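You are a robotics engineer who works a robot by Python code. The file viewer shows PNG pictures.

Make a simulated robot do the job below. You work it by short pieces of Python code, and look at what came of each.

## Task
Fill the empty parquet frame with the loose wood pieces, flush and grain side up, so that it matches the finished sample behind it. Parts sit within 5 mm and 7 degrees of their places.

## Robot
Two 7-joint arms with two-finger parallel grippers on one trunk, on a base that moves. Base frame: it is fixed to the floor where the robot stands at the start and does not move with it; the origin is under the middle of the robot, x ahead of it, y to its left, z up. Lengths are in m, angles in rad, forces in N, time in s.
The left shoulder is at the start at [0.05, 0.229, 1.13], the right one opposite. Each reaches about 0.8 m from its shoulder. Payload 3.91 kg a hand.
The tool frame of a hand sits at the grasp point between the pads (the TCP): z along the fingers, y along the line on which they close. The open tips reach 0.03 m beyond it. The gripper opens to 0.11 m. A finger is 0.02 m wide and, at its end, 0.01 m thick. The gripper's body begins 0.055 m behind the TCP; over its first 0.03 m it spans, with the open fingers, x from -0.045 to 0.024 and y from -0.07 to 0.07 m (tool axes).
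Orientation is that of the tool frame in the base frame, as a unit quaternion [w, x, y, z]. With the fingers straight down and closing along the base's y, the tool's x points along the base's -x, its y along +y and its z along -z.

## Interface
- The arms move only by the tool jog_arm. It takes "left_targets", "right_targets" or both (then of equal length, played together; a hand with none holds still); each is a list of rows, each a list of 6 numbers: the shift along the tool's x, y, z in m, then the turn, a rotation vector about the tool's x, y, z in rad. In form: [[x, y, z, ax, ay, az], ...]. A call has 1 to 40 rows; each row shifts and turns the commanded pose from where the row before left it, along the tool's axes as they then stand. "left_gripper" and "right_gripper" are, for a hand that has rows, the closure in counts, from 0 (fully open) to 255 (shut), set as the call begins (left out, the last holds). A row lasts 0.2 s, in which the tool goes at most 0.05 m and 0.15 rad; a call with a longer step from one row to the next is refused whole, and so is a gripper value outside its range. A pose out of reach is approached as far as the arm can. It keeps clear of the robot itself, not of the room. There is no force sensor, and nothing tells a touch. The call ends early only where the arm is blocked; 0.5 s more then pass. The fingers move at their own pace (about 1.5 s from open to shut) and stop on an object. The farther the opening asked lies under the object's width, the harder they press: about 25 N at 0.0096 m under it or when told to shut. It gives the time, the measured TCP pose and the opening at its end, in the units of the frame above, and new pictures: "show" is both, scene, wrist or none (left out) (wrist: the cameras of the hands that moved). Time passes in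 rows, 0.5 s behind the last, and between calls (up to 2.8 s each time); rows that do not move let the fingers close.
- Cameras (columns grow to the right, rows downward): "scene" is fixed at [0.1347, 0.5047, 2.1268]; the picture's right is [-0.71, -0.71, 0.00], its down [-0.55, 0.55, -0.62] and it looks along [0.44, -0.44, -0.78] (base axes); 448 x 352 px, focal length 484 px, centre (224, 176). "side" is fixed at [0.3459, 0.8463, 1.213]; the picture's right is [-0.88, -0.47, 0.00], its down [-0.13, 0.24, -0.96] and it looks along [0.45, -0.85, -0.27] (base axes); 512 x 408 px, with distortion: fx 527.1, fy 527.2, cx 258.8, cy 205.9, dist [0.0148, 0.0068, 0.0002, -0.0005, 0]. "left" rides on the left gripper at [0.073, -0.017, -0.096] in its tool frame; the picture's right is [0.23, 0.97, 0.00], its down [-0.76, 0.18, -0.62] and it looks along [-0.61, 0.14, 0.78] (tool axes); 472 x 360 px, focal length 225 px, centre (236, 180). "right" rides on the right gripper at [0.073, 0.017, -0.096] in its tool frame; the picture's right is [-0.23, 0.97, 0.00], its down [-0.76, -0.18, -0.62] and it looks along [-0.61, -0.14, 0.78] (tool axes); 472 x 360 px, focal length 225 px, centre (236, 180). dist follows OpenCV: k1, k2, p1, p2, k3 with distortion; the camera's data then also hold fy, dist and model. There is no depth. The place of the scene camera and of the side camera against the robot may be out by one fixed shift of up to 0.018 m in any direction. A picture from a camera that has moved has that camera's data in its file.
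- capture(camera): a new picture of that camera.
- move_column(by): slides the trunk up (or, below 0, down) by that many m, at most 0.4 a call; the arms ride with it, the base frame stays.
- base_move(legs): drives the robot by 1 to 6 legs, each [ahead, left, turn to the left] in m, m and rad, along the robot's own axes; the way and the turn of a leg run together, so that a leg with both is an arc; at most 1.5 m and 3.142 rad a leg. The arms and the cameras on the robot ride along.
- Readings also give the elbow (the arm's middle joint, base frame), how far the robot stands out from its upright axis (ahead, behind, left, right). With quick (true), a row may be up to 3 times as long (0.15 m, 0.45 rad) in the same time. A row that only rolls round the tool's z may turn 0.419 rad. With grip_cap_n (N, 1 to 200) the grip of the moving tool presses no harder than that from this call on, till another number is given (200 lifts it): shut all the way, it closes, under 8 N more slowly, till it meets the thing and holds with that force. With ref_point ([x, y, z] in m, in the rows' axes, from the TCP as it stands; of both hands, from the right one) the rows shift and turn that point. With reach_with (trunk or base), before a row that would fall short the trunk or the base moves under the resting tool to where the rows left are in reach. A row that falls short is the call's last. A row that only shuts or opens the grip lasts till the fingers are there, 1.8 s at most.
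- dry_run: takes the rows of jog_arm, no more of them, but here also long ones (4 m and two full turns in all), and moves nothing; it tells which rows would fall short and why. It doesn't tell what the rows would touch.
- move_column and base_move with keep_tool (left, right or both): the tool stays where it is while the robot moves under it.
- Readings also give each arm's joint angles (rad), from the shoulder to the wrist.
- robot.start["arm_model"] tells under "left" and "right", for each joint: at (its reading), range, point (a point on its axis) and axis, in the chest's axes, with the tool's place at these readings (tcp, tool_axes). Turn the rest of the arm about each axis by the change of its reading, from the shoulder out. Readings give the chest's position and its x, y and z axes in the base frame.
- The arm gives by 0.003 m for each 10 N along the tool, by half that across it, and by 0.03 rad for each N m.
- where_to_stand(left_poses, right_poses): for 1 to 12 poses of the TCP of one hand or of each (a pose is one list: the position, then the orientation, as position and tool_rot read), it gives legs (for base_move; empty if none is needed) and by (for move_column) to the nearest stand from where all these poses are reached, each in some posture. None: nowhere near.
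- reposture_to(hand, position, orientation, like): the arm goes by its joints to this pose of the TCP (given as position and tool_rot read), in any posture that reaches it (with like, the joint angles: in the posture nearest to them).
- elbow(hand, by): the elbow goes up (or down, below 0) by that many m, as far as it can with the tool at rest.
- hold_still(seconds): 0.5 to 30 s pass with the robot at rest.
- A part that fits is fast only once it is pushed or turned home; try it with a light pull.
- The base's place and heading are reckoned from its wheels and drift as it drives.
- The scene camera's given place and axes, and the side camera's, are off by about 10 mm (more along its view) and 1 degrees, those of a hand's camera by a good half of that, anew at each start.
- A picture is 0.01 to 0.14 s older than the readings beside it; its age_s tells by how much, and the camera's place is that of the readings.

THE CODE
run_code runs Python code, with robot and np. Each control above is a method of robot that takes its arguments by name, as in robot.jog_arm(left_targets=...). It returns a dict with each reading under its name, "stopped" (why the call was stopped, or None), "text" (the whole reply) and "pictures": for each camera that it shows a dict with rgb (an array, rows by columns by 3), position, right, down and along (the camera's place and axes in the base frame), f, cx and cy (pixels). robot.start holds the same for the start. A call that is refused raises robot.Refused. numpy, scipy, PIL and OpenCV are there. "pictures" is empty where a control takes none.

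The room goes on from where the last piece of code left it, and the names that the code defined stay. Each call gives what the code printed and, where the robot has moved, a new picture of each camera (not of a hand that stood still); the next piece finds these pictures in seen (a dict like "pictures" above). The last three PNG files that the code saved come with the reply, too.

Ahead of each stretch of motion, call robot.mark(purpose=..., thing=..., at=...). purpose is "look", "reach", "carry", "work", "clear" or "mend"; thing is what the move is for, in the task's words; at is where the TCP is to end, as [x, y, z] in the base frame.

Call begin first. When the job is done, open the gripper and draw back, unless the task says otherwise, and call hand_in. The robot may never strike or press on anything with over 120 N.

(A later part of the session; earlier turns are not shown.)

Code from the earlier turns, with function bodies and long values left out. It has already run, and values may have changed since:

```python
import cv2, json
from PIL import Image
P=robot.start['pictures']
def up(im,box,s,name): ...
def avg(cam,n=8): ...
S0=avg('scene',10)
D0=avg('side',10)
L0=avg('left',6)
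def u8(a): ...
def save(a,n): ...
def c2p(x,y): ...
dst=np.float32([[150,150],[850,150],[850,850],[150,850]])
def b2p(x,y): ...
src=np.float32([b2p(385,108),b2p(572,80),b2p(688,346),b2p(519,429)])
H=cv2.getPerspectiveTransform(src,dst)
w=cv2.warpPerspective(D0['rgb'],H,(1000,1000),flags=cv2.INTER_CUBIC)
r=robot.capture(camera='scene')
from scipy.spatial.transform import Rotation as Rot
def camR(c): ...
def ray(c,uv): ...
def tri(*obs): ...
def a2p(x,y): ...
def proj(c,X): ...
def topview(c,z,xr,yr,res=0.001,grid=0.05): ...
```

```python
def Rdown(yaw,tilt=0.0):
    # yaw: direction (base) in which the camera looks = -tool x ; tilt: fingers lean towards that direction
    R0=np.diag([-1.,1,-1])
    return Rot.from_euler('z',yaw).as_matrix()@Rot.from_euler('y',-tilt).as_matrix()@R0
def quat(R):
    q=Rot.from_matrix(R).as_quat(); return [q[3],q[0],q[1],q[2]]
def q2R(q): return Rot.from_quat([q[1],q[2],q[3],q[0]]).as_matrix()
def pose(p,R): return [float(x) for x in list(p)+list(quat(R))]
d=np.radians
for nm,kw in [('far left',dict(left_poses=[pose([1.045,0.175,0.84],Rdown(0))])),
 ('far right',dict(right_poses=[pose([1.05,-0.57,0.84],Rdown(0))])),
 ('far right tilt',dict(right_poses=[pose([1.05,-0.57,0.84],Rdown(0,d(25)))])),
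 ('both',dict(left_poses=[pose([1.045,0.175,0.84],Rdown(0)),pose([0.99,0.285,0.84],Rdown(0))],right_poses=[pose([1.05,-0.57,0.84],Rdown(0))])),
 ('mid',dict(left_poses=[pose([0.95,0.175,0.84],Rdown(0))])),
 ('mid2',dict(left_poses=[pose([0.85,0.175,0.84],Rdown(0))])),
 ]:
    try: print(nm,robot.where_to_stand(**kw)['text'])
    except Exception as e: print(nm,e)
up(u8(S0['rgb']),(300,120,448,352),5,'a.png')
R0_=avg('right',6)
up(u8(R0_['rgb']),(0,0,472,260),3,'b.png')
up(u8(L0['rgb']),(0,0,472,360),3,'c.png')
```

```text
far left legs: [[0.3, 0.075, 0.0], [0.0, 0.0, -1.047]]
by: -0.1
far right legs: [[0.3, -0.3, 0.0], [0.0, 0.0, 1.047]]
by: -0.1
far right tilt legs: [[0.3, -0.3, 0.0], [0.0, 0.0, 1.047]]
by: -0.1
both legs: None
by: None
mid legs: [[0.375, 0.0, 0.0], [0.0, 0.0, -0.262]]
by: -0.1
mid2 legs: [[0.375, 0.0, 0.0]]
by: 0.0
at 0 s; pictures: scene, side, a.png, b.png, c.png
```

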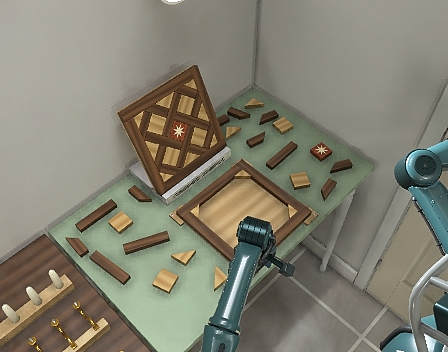

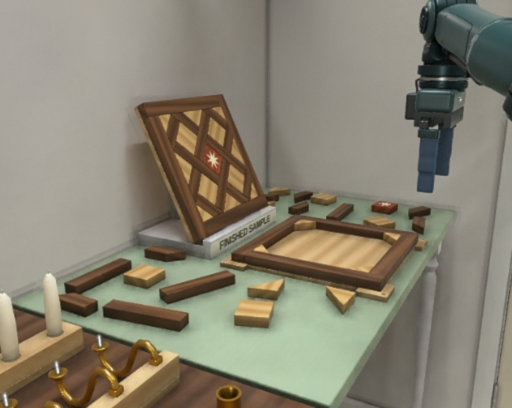

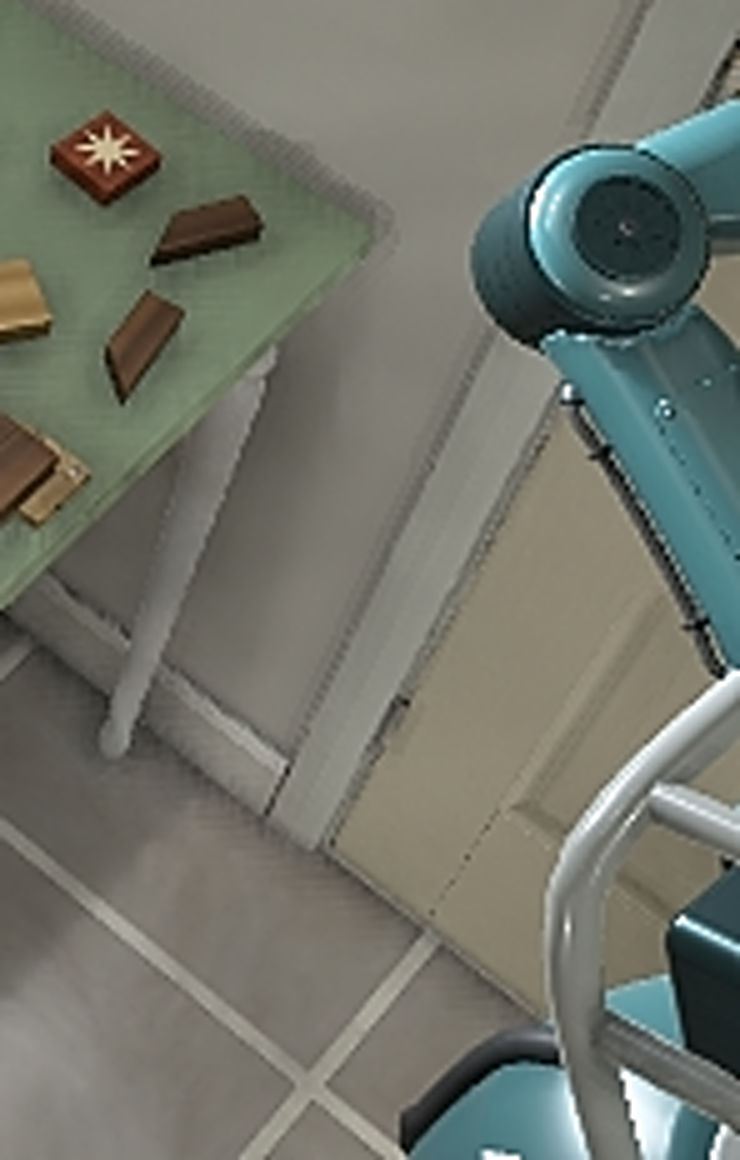

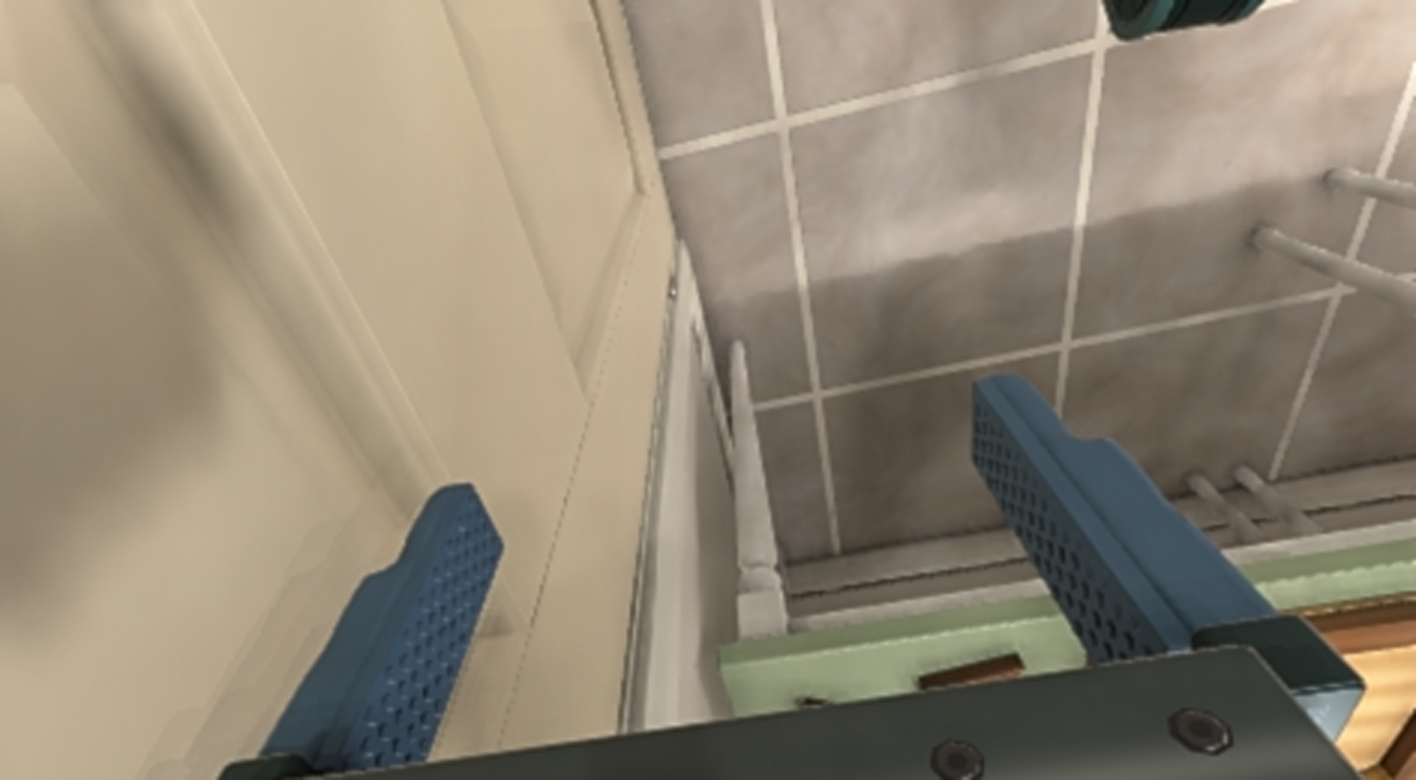

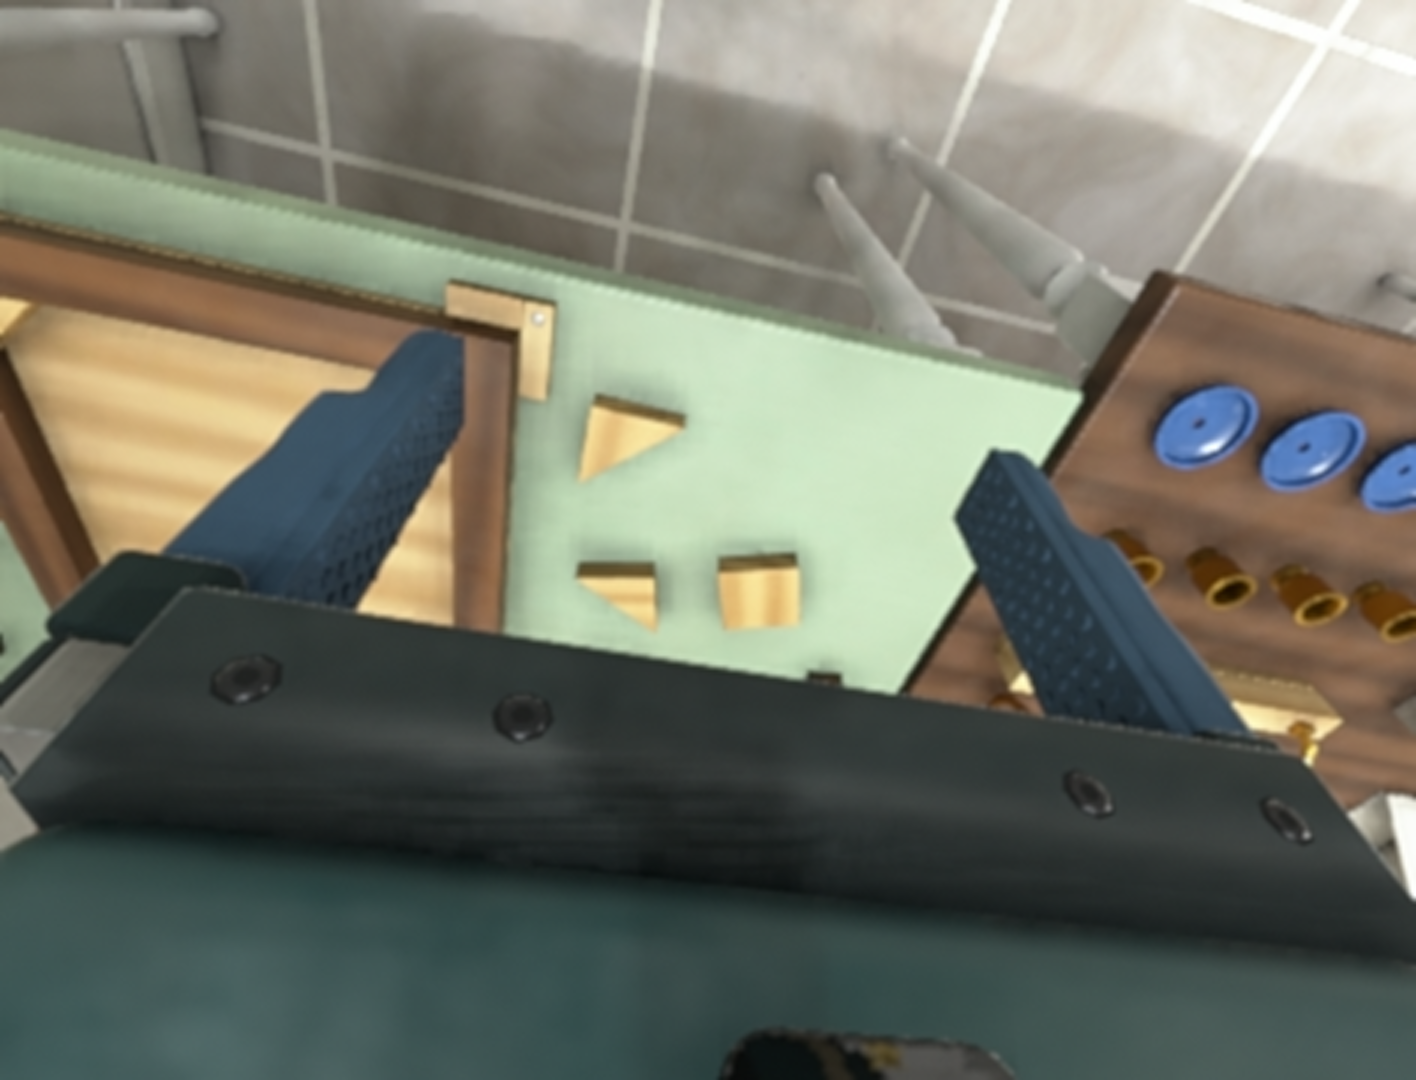

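```python
AM=robot.start['arm_model']
def rodr(a,t):
    K=np.array([[0,-a[2],a[1]],[a[2],0,-a[0]],[-a[1],a[0],0]]); return np.eye(3)+np.sin(t)*K+(1-np.cos(t))*K@K
class Arm:
    def __init__(s,m):
        s.q0=np.array(m['at']); s.rng=np.array(m['range']); s.P=np.array(m['point']); s.A=np.array(m['axis']); s.A/=np.linalg.norm(s.A,axis=1)[:,None]
        s.t=np.array(m['tcp']); U,_,Vt=np.linalg.svd(np.array(m['tool_axes']).T); s.R=U@Vt
    def fk(s,q):
        R=np.eye(3);p=np.zeros(3);Ps=[];As=[]
        for i in range(7):
            Ps.append(R@s.P[i]+p);As.append(R@s.A[i])
            Ri=rodr(s.A[i],q[i]-s.q0[i]); p=R@(s.P[i]-Ri@s.P[i])+p; R=R@Ri
        return R@s.t+p,R@s.R,np.array(Ps),np.array(As)
    def ik(s,p,R,q,it=60,marg=0.03,null=0.0):
        q=np.array(q,float)
        for k in range(it):
            t,Rt,Ps,As=s.fk(q)
            e=np.r_[p-t,0.3*Rot.from_matrix(R@Rt.T).as_rotvec()]
            if np.linalg.norm(e)<1e-4 and (null==0 or k>10): break
            J=np.vstack([np.cross(As,t-Ps).T,0.3*As.T])
            Ji=J.T@np.linalg.inv(J@J.T+1e-4*np.eye(6))
            dq=Ji@e
            if null:
                mid=s.rng.mean(1); h=(s.rng[:,1]-s.rng[:,0])/2
                dq+=null*(np.eye(7)-Ji@J)@(-((q-mid)/h)**5)
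            dq*=min(1,0.4/np.abs(dq).max())
            q=np.clip(q+dq,s.rng[:,0]+marg,s.rng[:,1]-marg)
        return q,np.linalg.norm(e)
ARM={k:Arm(AM[k]) for k in AM}
for k,a in ARM.items():
    t,R,Ps,As=a.fk(a.q0)
    print(k,np.linalg.norm(Ps[3]-Ps[1]),np.linalg.norm(Ps[5]-Ps[3]),np.linalg.norm(t-Ps[5]))
    for q4 in [0.035,0.2,0.4,0.6,1.0,2.0,2.5]:
        q=a.q0.copy();q[3]=q4; t,R,Ps,As=a.fk(q); print(q4,np.linalg.norm(Ps[5]-Ps[1]),end='; ')
    print()
print(Rot.from_matrix(Rdown(0,d(25))).as_matrix())
for x in [0.6,0.65,0.7]:
  r=robot.dry_run(left_targets=[[-(x-0.4775),0.14,0.2,0,0,0]]); print(r['text'])
```

```text
left 0.3106730274742241 0.3006669419806574 0.1900001315789018
0.035 0.6106345930726221; 0.2 0.6109773099555649; 0.4 0.6058241502544428; 0.6 0.5946194819447996; 1.0 0.5545632362999583; 2.0 0.3633840274330346; 2.5 0.23054271256537193; 
right 0.3106878980584857 0.3006748077242255 0.19
0.035 0.6106623189939789; 0.2 0.6109964206826174; 0.4 0.6058326517739495; 0.6 0.5946172917685418; 1.0 0.554539843406717; 2.0 0.36331354132085136; 2.5 0.230454712255475; 
[[-0.9063  0.      0.4226]
 [ 0.      1.      0.    ]
 [-0.4226  0.     -0.9063]]
every row is in reach
every row is in reach
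left hand would fall short: row 1 (row 1: joint 7 at its end (1 is at the shoulder); short by 0.059 m and 0.0 rad; no clear posture reaches the last pose from here; it does with the base 0.1 m ahead and 0.0 to the left; it does with the tool turned by [0.0, -0.524, 0.0] rad about the base axes; with reach_with the robot looks for a place from which the rows are in reach)
at 0 s; pictures: scene, side
```

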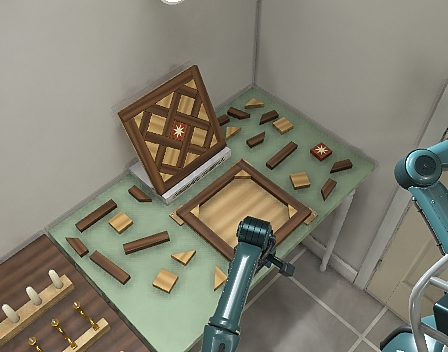

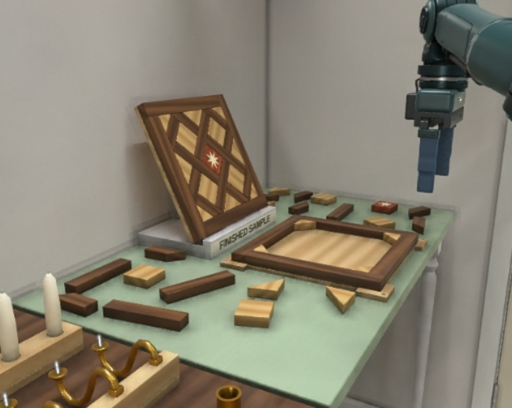

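```python
src=r'''
import numpy as np, cv2
from scipy.spatial.transform import Rotation as Rot
from scipy.ndimage import map_coordinates, gaussian_filter1d
from PIL import Image
R2=np.sqrt(2)
PAR={};PRI={}
def setp(k,v,sig,mu=None):
    v=np.atleast_1d(np.array(v,float)); PAR[k]=v.copy(); PRI[k]=(v.copy() if mu is None else np.array(mu,float),np.broadcast_to(np.array(sig,float),v.shape).copy())
def rz(t): c,s=np.cos(t),np.sin(t); return np.array([[c,-s,0],[s,c,0],[0,0,1.]])
def rv(v):
    t=np.sqrt(v[0]*v[0]+v[1]*v[1]+v[2]*v[2])
    K=np.array([[0,-v[2],v[1]],[v[2],0,-v[0]],[-v[1],v[0],0]])
    if t<1e-9: return np.eye(3)+K
    return np.eye(3)+np.sin(t)/t*K+(1-np.cos(t))/t/t*K@K
def orth(R): U,_,Vt=np.linalg.svd(R); return U@Vt
def shape(kind,P=PAR,g=None):
    # ccw polygons, inset by g/2 from the nominal cell
    L,w,g0=P['dim']; g=g0 if g is None else g
    p=L/2/R2; s=p-w; e=g/2
    if kind=='long': a=s+w/2-e;b=w/2-e; return np.array([[a,-b],[a,b],[-a,b],[-a,-b]])
    if kind=='sq': a=s/2-e; return np.array([[a,-a],[a,a],[-a,a],[-a,-a]])
    if kind=='tri':
        h=s/R2; y0=-h/2+e; y1=h/2-e*R2; return np.array([[y1-y0,y0],[0,y1],[y0-y1,y0]])
    if kind=='short':
        b=w/2-e; x0=-s/2-w/2+e*R2
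        return np.array([[s/2-e,-b],[s/2-e,b],[x0+b,b],[x0-b,-b]])
def prism(poly,z0,z1):
    n=len(poly); return np.vstack([np.c_[poly,np.full(n,z1)],np.c_[poly,np.full(n,z0)]])
def frameT(P=PAR):
    f=P['frame']; return rz(f[2]),np.array([f[0],f[1],0])
def frame_parts(P=PAR):
    Li,Lo,cl,ci=P['fdim']; zt,th,zb=P['z']; a=Li/2;b=Lo/2; z0=zt+zb; z1=z0+th+P['fz'][0]
    R,t=frameT(P); out=[]
    for k in range(4):
        Rk=R@rz(k*np.pi/2)
        out.append(prism(np.array([[a,-a],[b,-b],[b,b],[a,a]]),z0,z1)@Rk.T+t)
    for k in range(4):
        Rk=R@rz(k*np.pi/2); c=a-ci
        out.append(prism(np.array([[c,c-cl],[c,c],[c-cl,c]]),z0,z0+th)@Rk.T+t)
    return out
CAMT={'left':(np.array([0.073,-0.017,-0.096]),None),'right':(np.array([0.073,0.017,-0.096]),None)}
def standT(k,P=PAR):
    s=P[k]; R=rz(s[2]); c=STAND[k]; return R,c-R@c+np.array([s[0],s[1],s[3]])
STAND={}
def toolT(v,P=PAR):
    R,t=standT(v['stand'],P); e=P[v['id']]
    return R@rv(e[3:])@v['R'],R@(v['p']+e[:3])+t
def camT(v,P=PAR):
    c=P['cam_'+v['cam']]
    if v['cam'] in CAMT:
        Rt,pt=toolT(v,P); p0,R0=CAMT[v['cam']]
        return Rt@R0@rv(c[3:6]),pt+Rt@(p0+c[:3])
    return v['R']@rv(c[3:6]),v['p']+c[:3]
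def vproj(v,X,P=PAR,T=None):
    R,t=T or camT(v,P); Y=(X-t)@R; z=np.maximum(Y[...,2],1e-3); x=Y[...,0]/z;y=Y[...,1]/z
    c=P['cam_'+v['cam']]; r2=x*x+y*y; k=1+(c[7]+v.get('k1',0))*r2+v.get('k2',0)*r2*r2
    f=v['f']*(1+c[6])
    return np.stack([x*k*f+v['cx']+c[8],y*k*f+v['cy']+c[9]],-1)
def vback(v,uv,z):
    R,t=camT(v); c=PAR['cam_'+v['cam']]; f=v['f']*(1+c[6])
    x=(uv[0]-v['cx']-c[8])/f;y=(uv[1]-v['cy']-c[9])/f; k=1+(c[7]+v.get('k1',0))*(x*x+y*y)
    dd=R@np.array([x/k,y/k,1]); return t+dd*(z-t[2])/dd[2]
KIND={}
def objT(key,v=None,P=PAR):
    # pose of the centre of the top face. key: name@t table, name@f.. in frame, name@h.. in hand, name@x.. free
    a=P[key]; zt,th,zb=P['z']; m=key.split('@')[1][0]
    if m=='t': return rz(a[2]),np.array([a[0],a[1],zt+th])
    if m=='f':
        R,t=frameT(P); return R@rz(a[2]),R@np.array([a[0],a[1],zt+zb+th])+t
    if m=='x': return rv([a[4],a[5],0])@rz(a[2]),np.array([a[0],a[1],a[3]])
    if m=='h':
        Rt,pt=toolT(v,P); return Rt@rv(a[3:])@HREL[key],pt+Rt@a[:3]
HREL={}
def overts(key,v,P=PAR):
    R,t=objT(key,v,P); return prism(shape(KIND[key.split('@')[0]],P),-P['z'][1],0)@R.T+t
def allverts(v,P=PAR):
    return frame_parts(P)+[overts(k,v,P) for k in v['objs']]
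def planes(V):
    n=len(V)//2; up=V[0]-V[n]; up=up/np.linalg.norm(up); N=[up,-up];D=[up@V[0],-up@V[n]]
    for i in range(n):
        m=np.cross(V[(i+1)%n]-V[i],up); m/=np.linalg.norm(m); N.append(m);D.append(m@V[i])
    return np.array(N),np.array(D)
def hidden(X,c,N,D,grow):
    # segment X->c passes through the solid?
    a=X@N.T-(D+grow); b=(c-X)@N.T
    with np.errstate(all='ignore'): t=-a/b
    lo=np.where(b<0,t,-np.inf).max(1); hi=np.where(b>0,t,np.inf).min(1)
    return (np.maximum(lo,1e-4)<np.minimum(hi,1))
EXTRA=[]
def fingers(v):
    Rt,pt=toolT(v); w=v['w']/2; out=[]
    for s in(1,-1):
        for (x,t,z0,z1) in [(0.0105,0.0105,-0.055,0.0305),(0.0105,0.017,-0.055,0.008),(0.0105,0.021,-0.055,-0.018),(0.018,0.03,-0.055,-0.041)]:
            y=sorted([s*w,s*(w+t)])
            out.append(prism(np.array([[x,y[0]],[x,y[1]],[-x,y[1]],[-x,y[0]]]),z0,z1)@Rt.T+pt)
    return out
def vmask(v):
    m=np.zeros(v['rgb'].shape[:2],np.uint8)
    if v['cam'] in CAMT:
        pl=np.array([[0,205],[61,192],[440,249],[472,280],[472,360],[0,360]]) if v['cam']=='left' else np.array([[472,230],[418,211],[70,257],[0,300],[0,360],[472,360]])
        cv2.fillPoly(m,[pl],1)
        for V in fingers(v): cv2.fillConvexPoly(m,cv2.convexHull(np.round(vproj(v,V)).astype(np.int32)),1)
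    im=cv2.GaussianBlur(v['rgb'].astype(np.float32),(0,0),0.8)
    m[(im[...,2]>im[...,0]*1.25+8)&(im[...,2]>im[...,1]*0.97)]=1
    for pl in v.get('masks',[]): cv2.fillPoly(m,[np.array(pl,np.int32)],1)
    m[:2]=1;m[-2:]=1;m[:,:2]=1;m[:,-2:]=1
    return cv2.distanceTransform(1-m,cv2.DIST_L2,5)
def samples(v,step=3.0):
    Vs=allverts(v); T=camT(v); c=T[1]; PL=[planes(V) for V in Vs]; off=np.cumsum([0]+[len(V) for V in Vs]); A=np.vstack(Vs)
    S=[]
    for o,V in enumerate(Vs):
        n=len(V)//2; N,D=PL[o]; vis=N@c-D>0; E=[]
        if ((V-c)@T[0][:,2]).min()<0.03: continue
        for i in range(n):
            j=(i+1)%n
            if o<4 and i in(0,2): continue
            if o>=4 and o<8 and i!=2 and v['cam'] not in CAMT: pass
            E.append((i,j,1 if vis[2+i] else 0))      # 0 top silhouette, 1 top crease, 2 bottom, 3 vertical
            if vis[2+i] and not(o<4 and i==1): E.append((n+i,n+j,2))
            if o>=8 and vis[2+i]!=vis[2+j]: E.append((j,n+j,3))
        for i,j,ty in E:
            uv=vproj(v,V[[i,j]],T=T); l=np.linalg.norm(uv[1]-uv[0]); 
            if l<6 or l>3000: continue
            mg=max(2.5/l,0.06); ts=np.linspace(mg,1-mg,max(1,min(60,int(l/step))))
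            if len(ts)==1: ts=np.array([0.5])
            for t in ts: S.append((o,off[o]+i,off[o]+j,t,ty))
    S=np.array(S); o=S[:,0].astype(int);i=S[:,1].astype(int);j=S[:,2].astype(int);t=S[:,3];ty=S[:,4].astype(int)
    X=A[i]*(1-t[:,None])+A[j]*t[:,None]; uv=vproj(v,X,T=T)
    H,W=v['rgb'].shape[:2]; ok=(uv[:,0]>2)&(uv[:,0]<W-3)&(uv[:,1]>2)&(uv[:,1]<H-3)
    o,i,j,t,ty,X,uv=[a[ok] for a in(o,i,j,t,ty,X,uv)]
    ok=np.ones(len(o),bool)
    for k,(N,D) in enumerate(PL+[planes(V) for V in EXTRA]):
        ok&=~(hidden(X,c,N,D,-0.0002)&(o!=k))
    o,i,j,t,ty,X,uv=[a[ok] for a in(o,i,j,t,ty,X,uv)]
    tg=vproj(v,X+1e-3*(A[j]-A[i]),T=T)-uv; tg/=np.linalg.norm(tg,axis=1)[:,None]
    nn=np.c_[-tg[:,1],tg[:,0]]
    return dict(o=o,i=i,j=j,t=t,ty=ty,X=X,uv=uv,n=nn,tg=tg)
def sub(S,ok): return {k:a[ok] for k,a in S.items()}
def measure(v,r=3.0,thr=5.0):
    S=samples(v); dm=vmask(v)
    S=sub(S,map_coordinates(dm,[S['uv'][:,1],S['uv'][:,0]],order=1)>2.5)
    # distance to the nearest parallel model edge (so that neighbours are not mixed up)
    uv,n=S['uv'],S['n']; dl=uv[None]-uv[:,None]; dn=np.einsum('ijk,ik->ij',dl,n); dt=np.abs(np.einsum('ijk,ik->ij',dl,S['tg']))
    other=((S['i'][None]!=S['i'][:,None])|(S['j'][None]!=S['j'][:,None]))&(dt<3)&(np.abs(n@n.T)>0.85)
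    hi=np.where(other&(dn>0),dn,99).min(1); lo=np.where(other&(dn<=0),dn,-99).max(1)
    S['gap']=np.minimum(hi,-lo)
    ss=np.arange(-r-2,r+2.01,0.25)
    if 'spl' not in v:
        from scipy.ndimage import spline_filter
        v['spl']=[spline_filter(v['rgb'][...,ch].astype(np.float32),output=np.float32) for ch in range(3)]
    pts=uv[:,None,None,:]+ss[None,:,None,None]*n[:,None,None,:]+np.array([-1.2,-0.4,0.4,1.2])[None,None,:,None]*S['tg'][:,None,None,:]
    pr=np.stack([map_coordinates(a,[pts[...,1],pts[...,0]],order=3,prefilter=False,mode='nearest').mean(2) for a in v['spl']],-1)
    gr=np.linalg.norm(gaussian_filter1d(pr,2.4,axis=1,order=1),axis=2)*4
    md=map_coordinates(dm,[pts[:,:,1,1],pts[:,:,1,0]],order=1)
    pk=np.zeros_like(gr,bool); pk[:,1:-1]=(gr[:,1:-1]>gr[:,:-2])&(gr[:,1:-1]>=gr[:,2:])
    pk&=(np.abs(ss)<=r)[None]&(ss[None]<np.maximum(hi[:,None]/2,0.5))&(ss[None]>np.minimum(lo[:,None]/2,-0.5))&(md>2)
    sc=np.where(pk,gr*np.exp(-0.5*(ss/r)**2)[None],0); k=sc.argmax(1); ar=np.arange(len(k)); k=np.clip(k,1,len(ss)-2)
    g0,g1,g2=gr[ar,k-1],gr[ar,k],gr[ar,k+1]
    s=ss[k]+0.25*0.5*(g0-g2)/np.minimum(g0-2*g1+g2,-1e-6)
    S['q']=uv+s[:,None]*n; S['g']=g1; S['s']=s
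    S['wt']=np.clip(g1/20,0.2,1)*np.array([1,0.8,0.7,0.7])[S['ty']]*np.clip((S['gap']-1)/3,0.15,1)*v.get('wt',1)
    v['S']=sub(S,(sc.max(1)>0)&(g1>thr))
    return v['S']
def vres(v,P=PAR):
    S=v['S']; A=np.vstack(allverts(v,P)); X=A[S['i']]*(1-S['t'][:,None])+A[S['j']]*S['t'][:,None]
    r=((vproj(v,X,P)-S['q'])*S['n']).sum(1)
    return r
def vkeys(v):
    ks=['dim','z','fdim','fz','frame','cam_'+v['cam']]
    if v['cam'] in CAMT: ks+=[v['id'],v['stand']]
    return ks+[v['objs'][o-8] for o in np.unique(v['S']['o']) if o>=8]
XRES=[]
def solve(views,free=None,it=2,sig=0.6,c=0.6):
    keys=[]
    for v in views:
        for k in vkeys(v):
            if k not in keys and (free is None or free(k)): keys.append(k)
    for ks,fn in XRES:
        for k in ks:
            if k not in keys and free is None: keys.append(k)
    ix={};n=0
    for k in keys: ix[k]=n; n+=len(PAR[k])
    for _ in range(it):
        H=np.zeros((n,n));b=np.zeros(n)
        for k in keys:
            mu,sg=PRI[k]; ii=ix[k]+np.arange(len(mu)); H[ii,ii]+=1/sg**2; b[ii]-=(PAR[k]-mu)/sg**2
        def acc(fn,ks,wf):
            r=fn(); cols=[];J=[]
            for k in ks:
                if k not in ix: continue
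                for m in range(len(PAR[k])):
                    if PRI[k][1][m]<1e-6: continue
                    PAR[k][m]+=1e-5; J.append((fn()-r)/1e-5); PAR[k][m]-=1e-5; cols.append(ix[k]+m)
            if not cols: return
            J=np.array(J).T; w=wf(r); H[np.ix_(cols,cols)]+=J.T@(J*w[:,None]); b[cols]-=J.T@(w*r)
        for v in views:
            if len(v['S']['o'])==0: continue
            acc(lambda:vres(v),vkeys(v),lambda r:(v['S']['wt']/sig)**2/(1+(r/c)**2))
        for ks,fn in XRES: acc(fn,ks,lambda r:np.ones(len(r)))
        dx=np.linalg.solve(H,b)
        for k in keys: PAR[k]+=dx[ix[k]:ix[k]+len(PAR[k])]
    C=np.sqrt(np.diag(np.linalg.inv(H)))
    return {k:C[ix[k]:ix[k]+len(PAR[k])] for k in keys}
def fit(views,free=None,rs=(4,3,2,1.5)):
    for r in rs:
        for v in views: measure(v,r)
        C=solve(views,free,it=2,c=max(0.5,r/3))
    return C
def overlay(v,name,box=None,s=3,pts=True,gamma=0.8,extra=None):
    H,W=v['rgb'].shape[:2]; x0,y0,x1,y1=box or (0,0,W,H)
    im=cv2.resize(v['rgb'][y0:y1,x0:x1].astype(np.float32),None,fx=s,fy=s,interpolation=cv2.INTER_CUBIC)
    im=(255*(np.clip(im,0,255)/255)**gamma).astype(np.uint8).copy()
    f=lambda p:tuple(int(round(a*16)) for a in ((p[0]-x0+.5)*s-.5,(p[1]-y0+.5)*s-.5))
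    if pts:
        S=samples(v); dm=vmask(v); S=sub(S,map_coordinates(dm,[S['uv'][:,1],S['uv'][:,0]],order=1)>0.5)
        for p in S['uv']: cv2.circle(im,f(p),18,(0,255,255),-1,cv2.LINE_AA,4)
    for V in extra or []:
        uv=vproj(v,V)
        for a in range(len(uv)): cv2.line(im,f(uv[a]),f(uv[(a+1)%len(uv)]),(255,0,255),1,cv2.LINE_AA,4)
    if name: Image.fromarray(im).save(name)
    return im
'''
open('vis.py','w').write(src); exec(src)
st=robot.start
for h in('left','right'):
    Rt=q2R(st[h+'_tool_rot']); c=P[h]
    print(h,Rt.T@(c['position']-np.array(st[h+'_position'])),Rt.T@camR(c))
```

```text
left [ 0.0728 -0.0189 -0.0957] [[ 0.2277 -0.7614 -0.607 ]
 [ 0.9737  0.1801  0.1394]
 [ 0.0032 -0.6228  0.7824]]
right [ 0.073   0.0175 -0.0969] [[-0.2255 -0.7622 -0.6068]
 [ 0.9743 -0.1755 -0.1415]
 [ 0.0014 -0.6231  0.7821]]
at 0 s; pictures: none, as the robot has not moved
```

```python
print(L0['position'],L0['along'],R0_['position'],R0_['along'])
for h,sg in(('left',1),('right',-1)):
    al=np.array([-0.6069,0.1405*sg,0.7822]); al/=np.linalg.norm(al); rt=np.array([0.1405*sg,0.6069,0]); rt/=np.linalg.norm(rt)
    CAMT[h]=(np.array([0.073,-0.017*sg,-0.096]),np.array([rt,np.cross(al,rt),al]).T)
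    setp('cam_'+h,np.zeros(10),[0.004]*3+[0.008]*3+[0.002,0.002,0.3,0.3])
for h in('scene','side'): setp('cam_'+h,np.zeros(10),[0.012]*3+[0.015]*3+[0.002,0.002,0.3,0.3])
setp('dim',[0.25,0.032,0.002],[0.004,0.003,0.002])
setp('z',[0.802,0.02,0.008],[0.02,0.004,0.004])
setp('fdim',[0.25,0.314,0.04,0.0005],[0.004,0.005,0.004,0.001])
setp('fz',[0],0.001)
setp('frame',[0.716,-0.169,0],[0.02,0.02,0.03])
STAND['st0']=np.zeros(3); setp('st0',np.zeros(4),1e-7)
def tv(c,r): return np.array([1.2-r*0.0008,0.45-c*0.0008])
def seed(name,kind,c,dirpx):
    KIND[name]=kind; p=tv(*c); th=np.arctan2(-dirpx[0],-dirpx[1]); setp(name+'@t',[p[0],p[1],th],[0.02,0.02,0.3])
seed('L1','long',(341,189),(1,0)); seed('L2','long',(237,417),(25,175)); seed('L3','long',(404,432),(158,70)); seed('L4','long',(1119,508),(180,-3))
seed('Q1','sq',(390,286),(1,0)); seed('Q2','sq',(349,607),(20,68)); seed('Q3','sq',(1266,390),(1,0.07)); seed('Q4','sq',(1062,655),(50,40)); seed('ST','sq',(1262,619),(1,0.03))
def seedtri(name,apex,h1,h2):
    a=np.array(apex,float);m=(np.array(h1)+np.array(h2))/2; y=a-m   # local y to the apex
    seed(name,'tri',(a+m)/2,(-y[1],y[0]))
seedtri('T1',(444,611),(431,545),(511,595)); seedtri('T2',(520,768),(521,698),(447,768)); seedtri('T3',(1066,219),(1013,268),(1111,266)); seedtri('T4',(1298,168),(1226,181),(1308,236))
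seed('S1','short',(207,265),(-3,70)); seed('S2','short',(526,219),(0,-1)); seed('S3','short',(1100,362),(-70,-11)); seed('S4','short',(1272,305),(68,15))
seed('S5','short',(1164,178),(-18,-68)); seed('S6','short',(1122,769),(70,-10)); seed('S7','short',(1268,738),(62,30)); seed('S8','short',(1084,163),(70,8))
LOC={n:n+'@t' for n in KIND}
VIEWS=[]
def mkview(cam,pic,rd=None,stand='st0',masks=[],wt=1):
    v=dict(cam=cam,rgb=np.asarray(pic['rgb'],np.float32),f=pic['f'],cx=pic['cx'],cy=pic['cy'],id='v%d'%len(VIEWS),stand=stand,masks=masks,wt=wt)
    if 'dist' in pic: v['k1'],v['k2']=pic['dist'][:2]
    if cam in CAMT:
        Rc=camR(pic); Rt=Rc@CAMT[cam][1].T; pt=pic['position']-Rt@CAMT[cam][0]
        v['pc']=pt; v['Rc']=Rt; v['pr']=np.array(rd[cam+'_position']); v['Rr']=q2R(rd[cam+'_tool_rot']); v['q']=np.array(rd[cam+'_joint angles']); v['chest']=np.array(rd['chest position']); v['chestR']=np.array(rd['chest axes'])
        v['R']=orth(Rt+v['Rr']); v['p']=(pt+v['pr'])/2; v['w']=rd[cam+'_width']
        setp(v['id'],np.zeros(6),[0.0006]*3+[0.002]*3)
    else: v['R']=camR(pic); v['p']=np.array(pic['position'])
    v['objs']=[k for k in LOC.values() if k and not(k.split('@')[1][0]=='h' and (cam not in CAMT or k.split('@')[1][1]!=cam[0]))]
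    VIEWS.append(v); return v
sample_scene=[[116,110],[196,62],[232,148],[232,158],[167,206],[127,168],[136,158]]
vS=mkview('scene',S0,masks=[sample_scene,[[200,352],[204,322],[226,272],[235,224],[247,213],[273,219],[279,252],[298,266],[290,280],[262,270],[242,325],[242,352]]])
vD=mkview('side',D0,masks=[[[133,104],[224,92],[268,198],[278,206],[278,224],[211,260],[136,245],[136,230],[170,212]],[[40,270],[62,270],[66,345],[40,345]]])
vL=mkview('left',L0,st); vR=mkview('right',R0_,st)
overlay(vS,'a.png',(55,85,365,305),4.5); overlay(vD,'b.png',(40,170,450,350),3.5); overlay(vL,'c.png',(0,40,340,250),4);
```

```text
[0.4045 0.0671 1.1615] [ 0.6085  0.141  -0.7809] [ 0.1033 -0.5489  1.1819] [ 0.6066 -0.1412 -0.7824]
at 0 s; pictures: a.png, b.png, c.png
```

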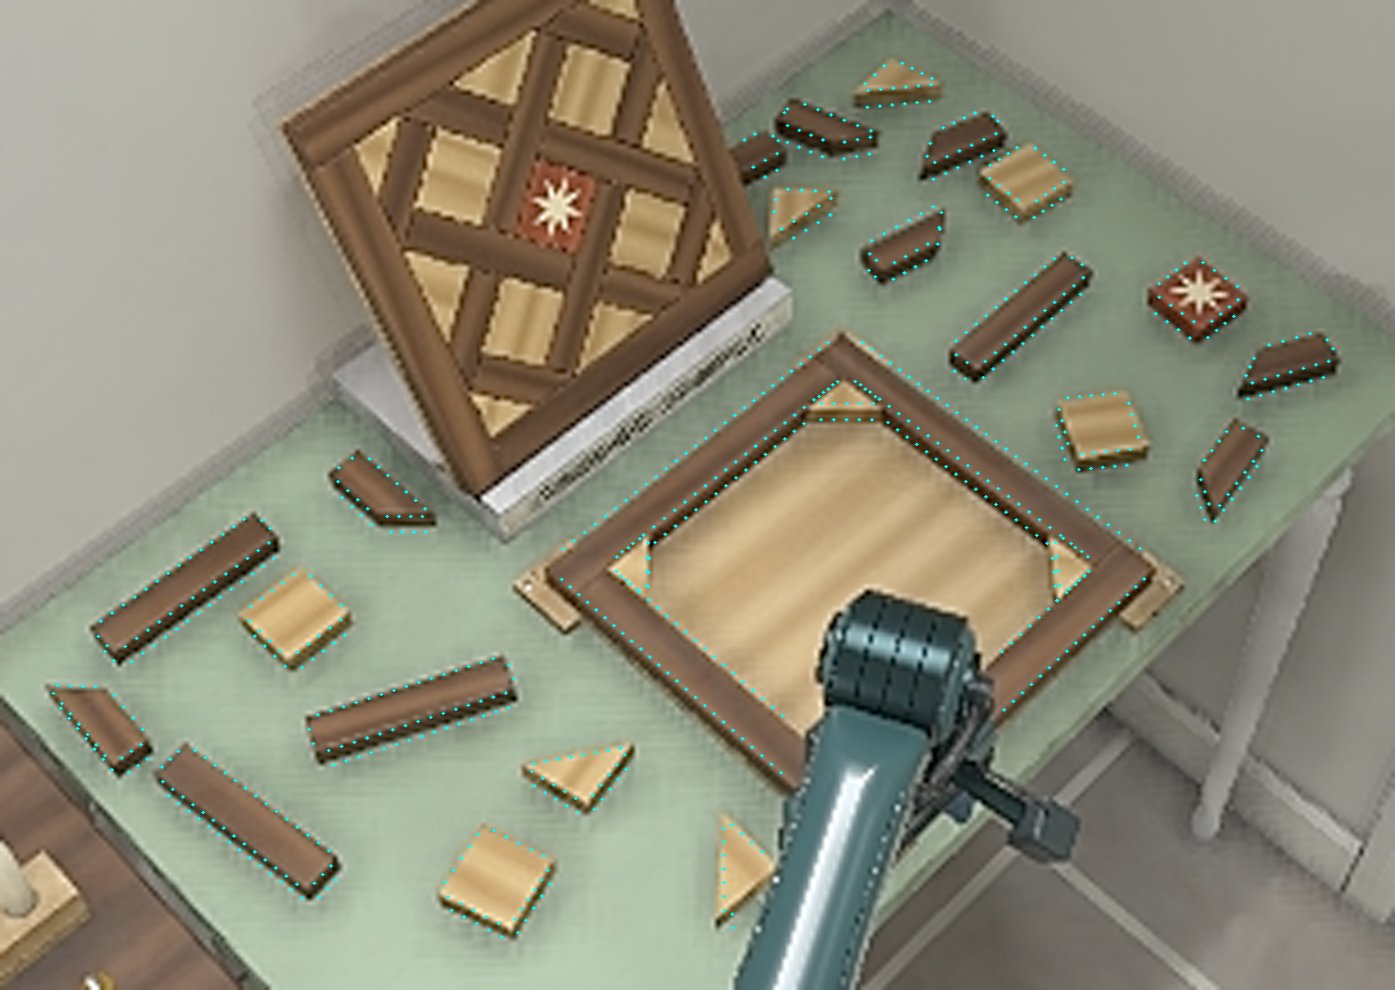

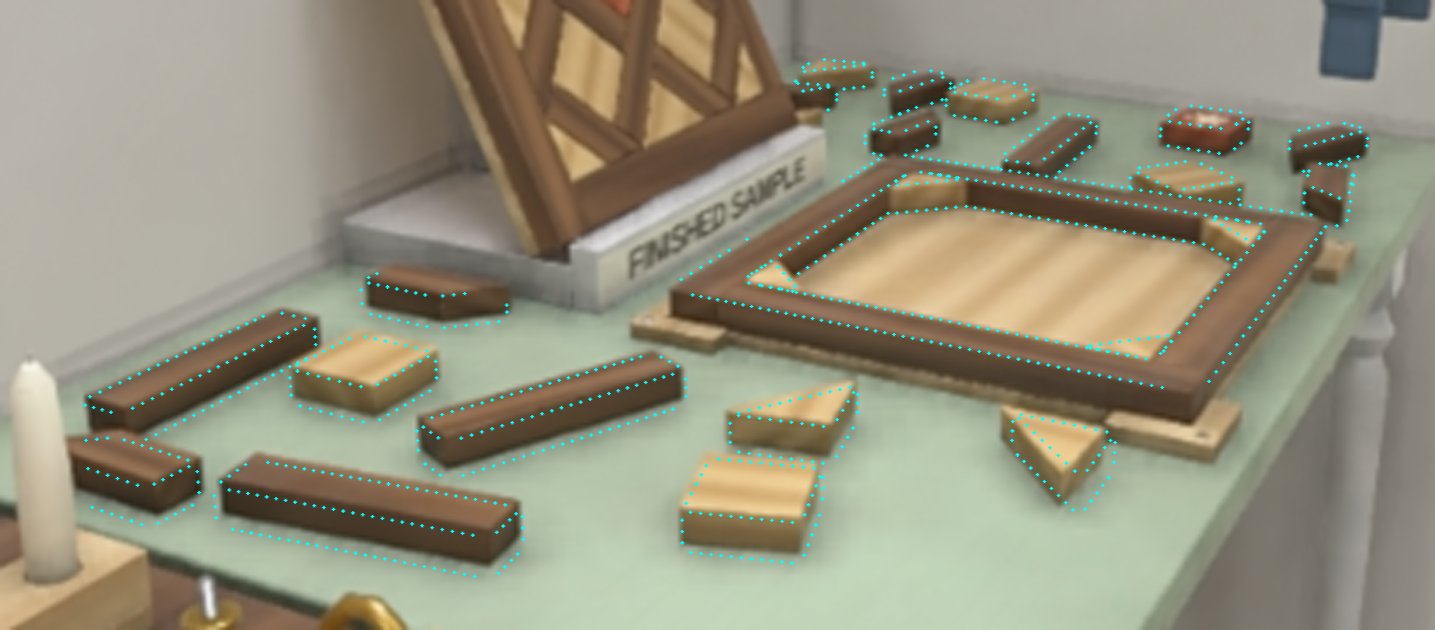

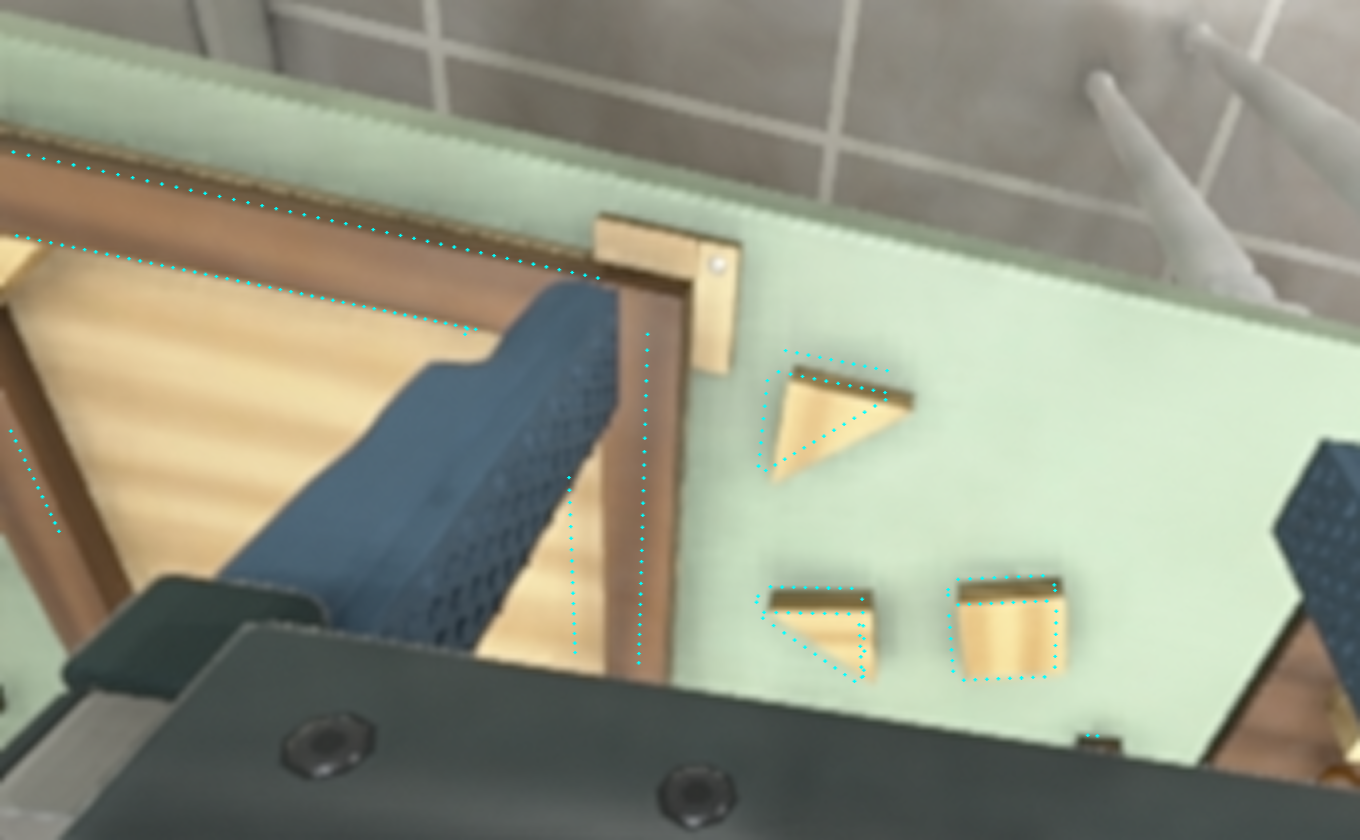

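```python
def addpts(v,pts,box,s,sig=1.0):
    Vs=allverts(v); A=np.vstack(Vs); top=np.concatenate([np.arange(len(V))<len(V)//2 for V in Vs]); uv=vproj(v,A)
    q=(np.array(pts,float)+.5)/s-.5+np.array(box[:2])
    idx=[np.argmin(np.linalg.norm(uv-a,axis=1)+1e3*~top) for a in q]
    own=np.concatenate([[o]*len(V) for o,V in enumerate(Vs)])
    ks=['dim','z','fdim','frame','cam_'+v['cam']]+([v['id'],v['stand']] if v['cam'] in CAMT else [])+list({v['objs'][o-8] for o in own[idx] if o>=8})
    XRES.append((ks,lambda:((vproj(v,np.vstack(allverts(v))[idx])-q)/sig).ravel()))
fit([vS],free=lambda k:'@' in k or k in('frame','fdim'),rs=(3,2,1.5))
addpts(vD,[(706,454),(821,458),(803,508),(683,507),(258,454),(520,499),(494,524),(221,481),(671,290),(1194,390),(1322,222),(893,158),(1002,406),(1108,428),(1060,465)],(40,170),3.5)
addpts(vL,[(792,380),(913,407),(775,483),(770,608),(873,610),(876,683),(960,600),(1065,595),(1067,675),(966,680),(685,294)],(0,40),4)
solve([vS],it=3)
XRES.clear()
C=fit([vS,vD,vL],rs=(3,2,2,1.5,1.5))
def rep(C,ks=None):
    for k in ks or C:
        if k in C: print(k,PAR[k],'+-',C[k])
rep(C)
for v in [vS,vD,vL]: print(v['cam'],len(v['S']['o']),np.median(np.abs(vres(v))))
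overlay(vS,'a.png',(55,85,365,305),4.5); overlay(vD,'b.png',(40,170,450,350),3.5); overlay(vL,'c.png',(0,40,340,250),4);
```

```text
dim [0.2463 0.0303 0.0008] +- [0.0017 0.0003 0.0003]
z [0.792  0.0188 0.009 ] +- [0.0046 0.0002 0.0004]
fdim [0.248  0.3117 0.0405 0.0005] +- [0.0013 0.0016 0.0017 0.0008]
fz [-0.] +- [0.0003]
frame [ 0.7175 -0.163  -0.0002] +- [0.003  0.003  0.0048]
cam_scene [ 0.01    0.0003  0.0001 -0.0069  0.0024  0.0031  0.0003 -0.0001 -0.0201  0.0017] +- [0.0061 0.0058 0.0072 0.0039 0.0037 0.004  0.0019 0.002  0.2986 0.2994]
L1@t [ 1.0559  0.1791 -1.5881] +- [0.0039 0.0038 0.0092]
L2@t [ 0.8738  0.2627 -2.998 ] +- [0.0035 0.0034 0.0074]
L3@t [ 0.8613  0.1292 -1.9969] +- [0.0033 0.0032 0.0087]
L4@t [ 0.7941 -0.4439 -1.5513] +- [0.0037 0.004  0.0119]
Q1@t [ 0.978   0.1408 -1.5442] +- [0.0036 0.0035 0.0262]
Q2@t [ 0.7193  0.1736 -2.8308] +- [0.0031 0.0031 0.0144]
Q3@t [ 0.8871 -0.558  -1.7216] +- [0.0043 0.0045 0.0575]
Q4@t [ 0.6752 -0.3994 -2.13  ] +- [0.0035 0.0037 0.0487]
ST@t [ 0.7044 -0.5569 -1.6716] +- [0.004  0.0042 0.0412]
T1@t [0.7328 0.0851 1.0038] +- [0.003  0.003  0.0168]
T2@t [0.6075 0.0507 2.3214] +- [0.0029 0.0029 0.0104]
T3@t [ 1.0092 -0.3984 -1.6033] +- [0.0046 0.0051 0.0888]
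T4@t [ 1.05   -0.5714 -2.2539] +- [0.0048 0.0051 0.0626]
S1@t [0.9951 0.2876 3.1076] +- [0.0039 0.0037 0.022 ]
S2@t [1.0313 0.03   0.0284] +- [0.0038 0.0036 0.0305]
S3@t [ 0.9091 -0.4256  1.3486] +- [0.0039 0.0043 0.0339]
S4@t [ 0.9549 -0.5635 -1.8555] +- [0.0044 0.0047 0.0448]
S5@t [ 1.0632 -0.4809  0.2628] +- [0.0047 0.0046 0.05  ]
S6@t [ 0.5883 -0.4493 -1.4086] +- [0.0036 0.004  0.0337]
S7@t [ 0.6096 -0.5612 -2.0457] +- [0.0039 0.0043 0.0295]
S8@t [ 1.0702 -0.4148 -1.692 ] +- [0.0058 0.0123 0.23  ]
cam_side [-0.0054  0.0153 -0.0063  0.0006 -0.0023 -0.0024 -0.0009  0.      0.0289 -0.0068] +- [0.0051 0.0055 0.0041 0.0012 0.0046 0.0015 0.0019 0.002  0.2981 0.2997]
cam_left [ 0.0034 -0.0039 -0.0011  0.001  -0.0034  0.0015 -0.0006  0.0002  0.0282  0.0413] +- [0.003  0.003  0.0036 0.0045 0.0041 0.0041 0.002  0.0019 0.2958 0.2964]
v2 [-0.0001 -0.0001  0.     -0.     -0.     -0.0001] +- [0.0006 0.0006 0.0006 0.0019 0.002  0.002 ]
st0 [0. 0. 0. 0.] +- [0. 0. 0. 0.]
scene 809 0.1010823164580299
side 1013 0.11589330271578638
left 291 0.12713571468423335
at 0 s; pictures: a.png, b.png, c.png
```

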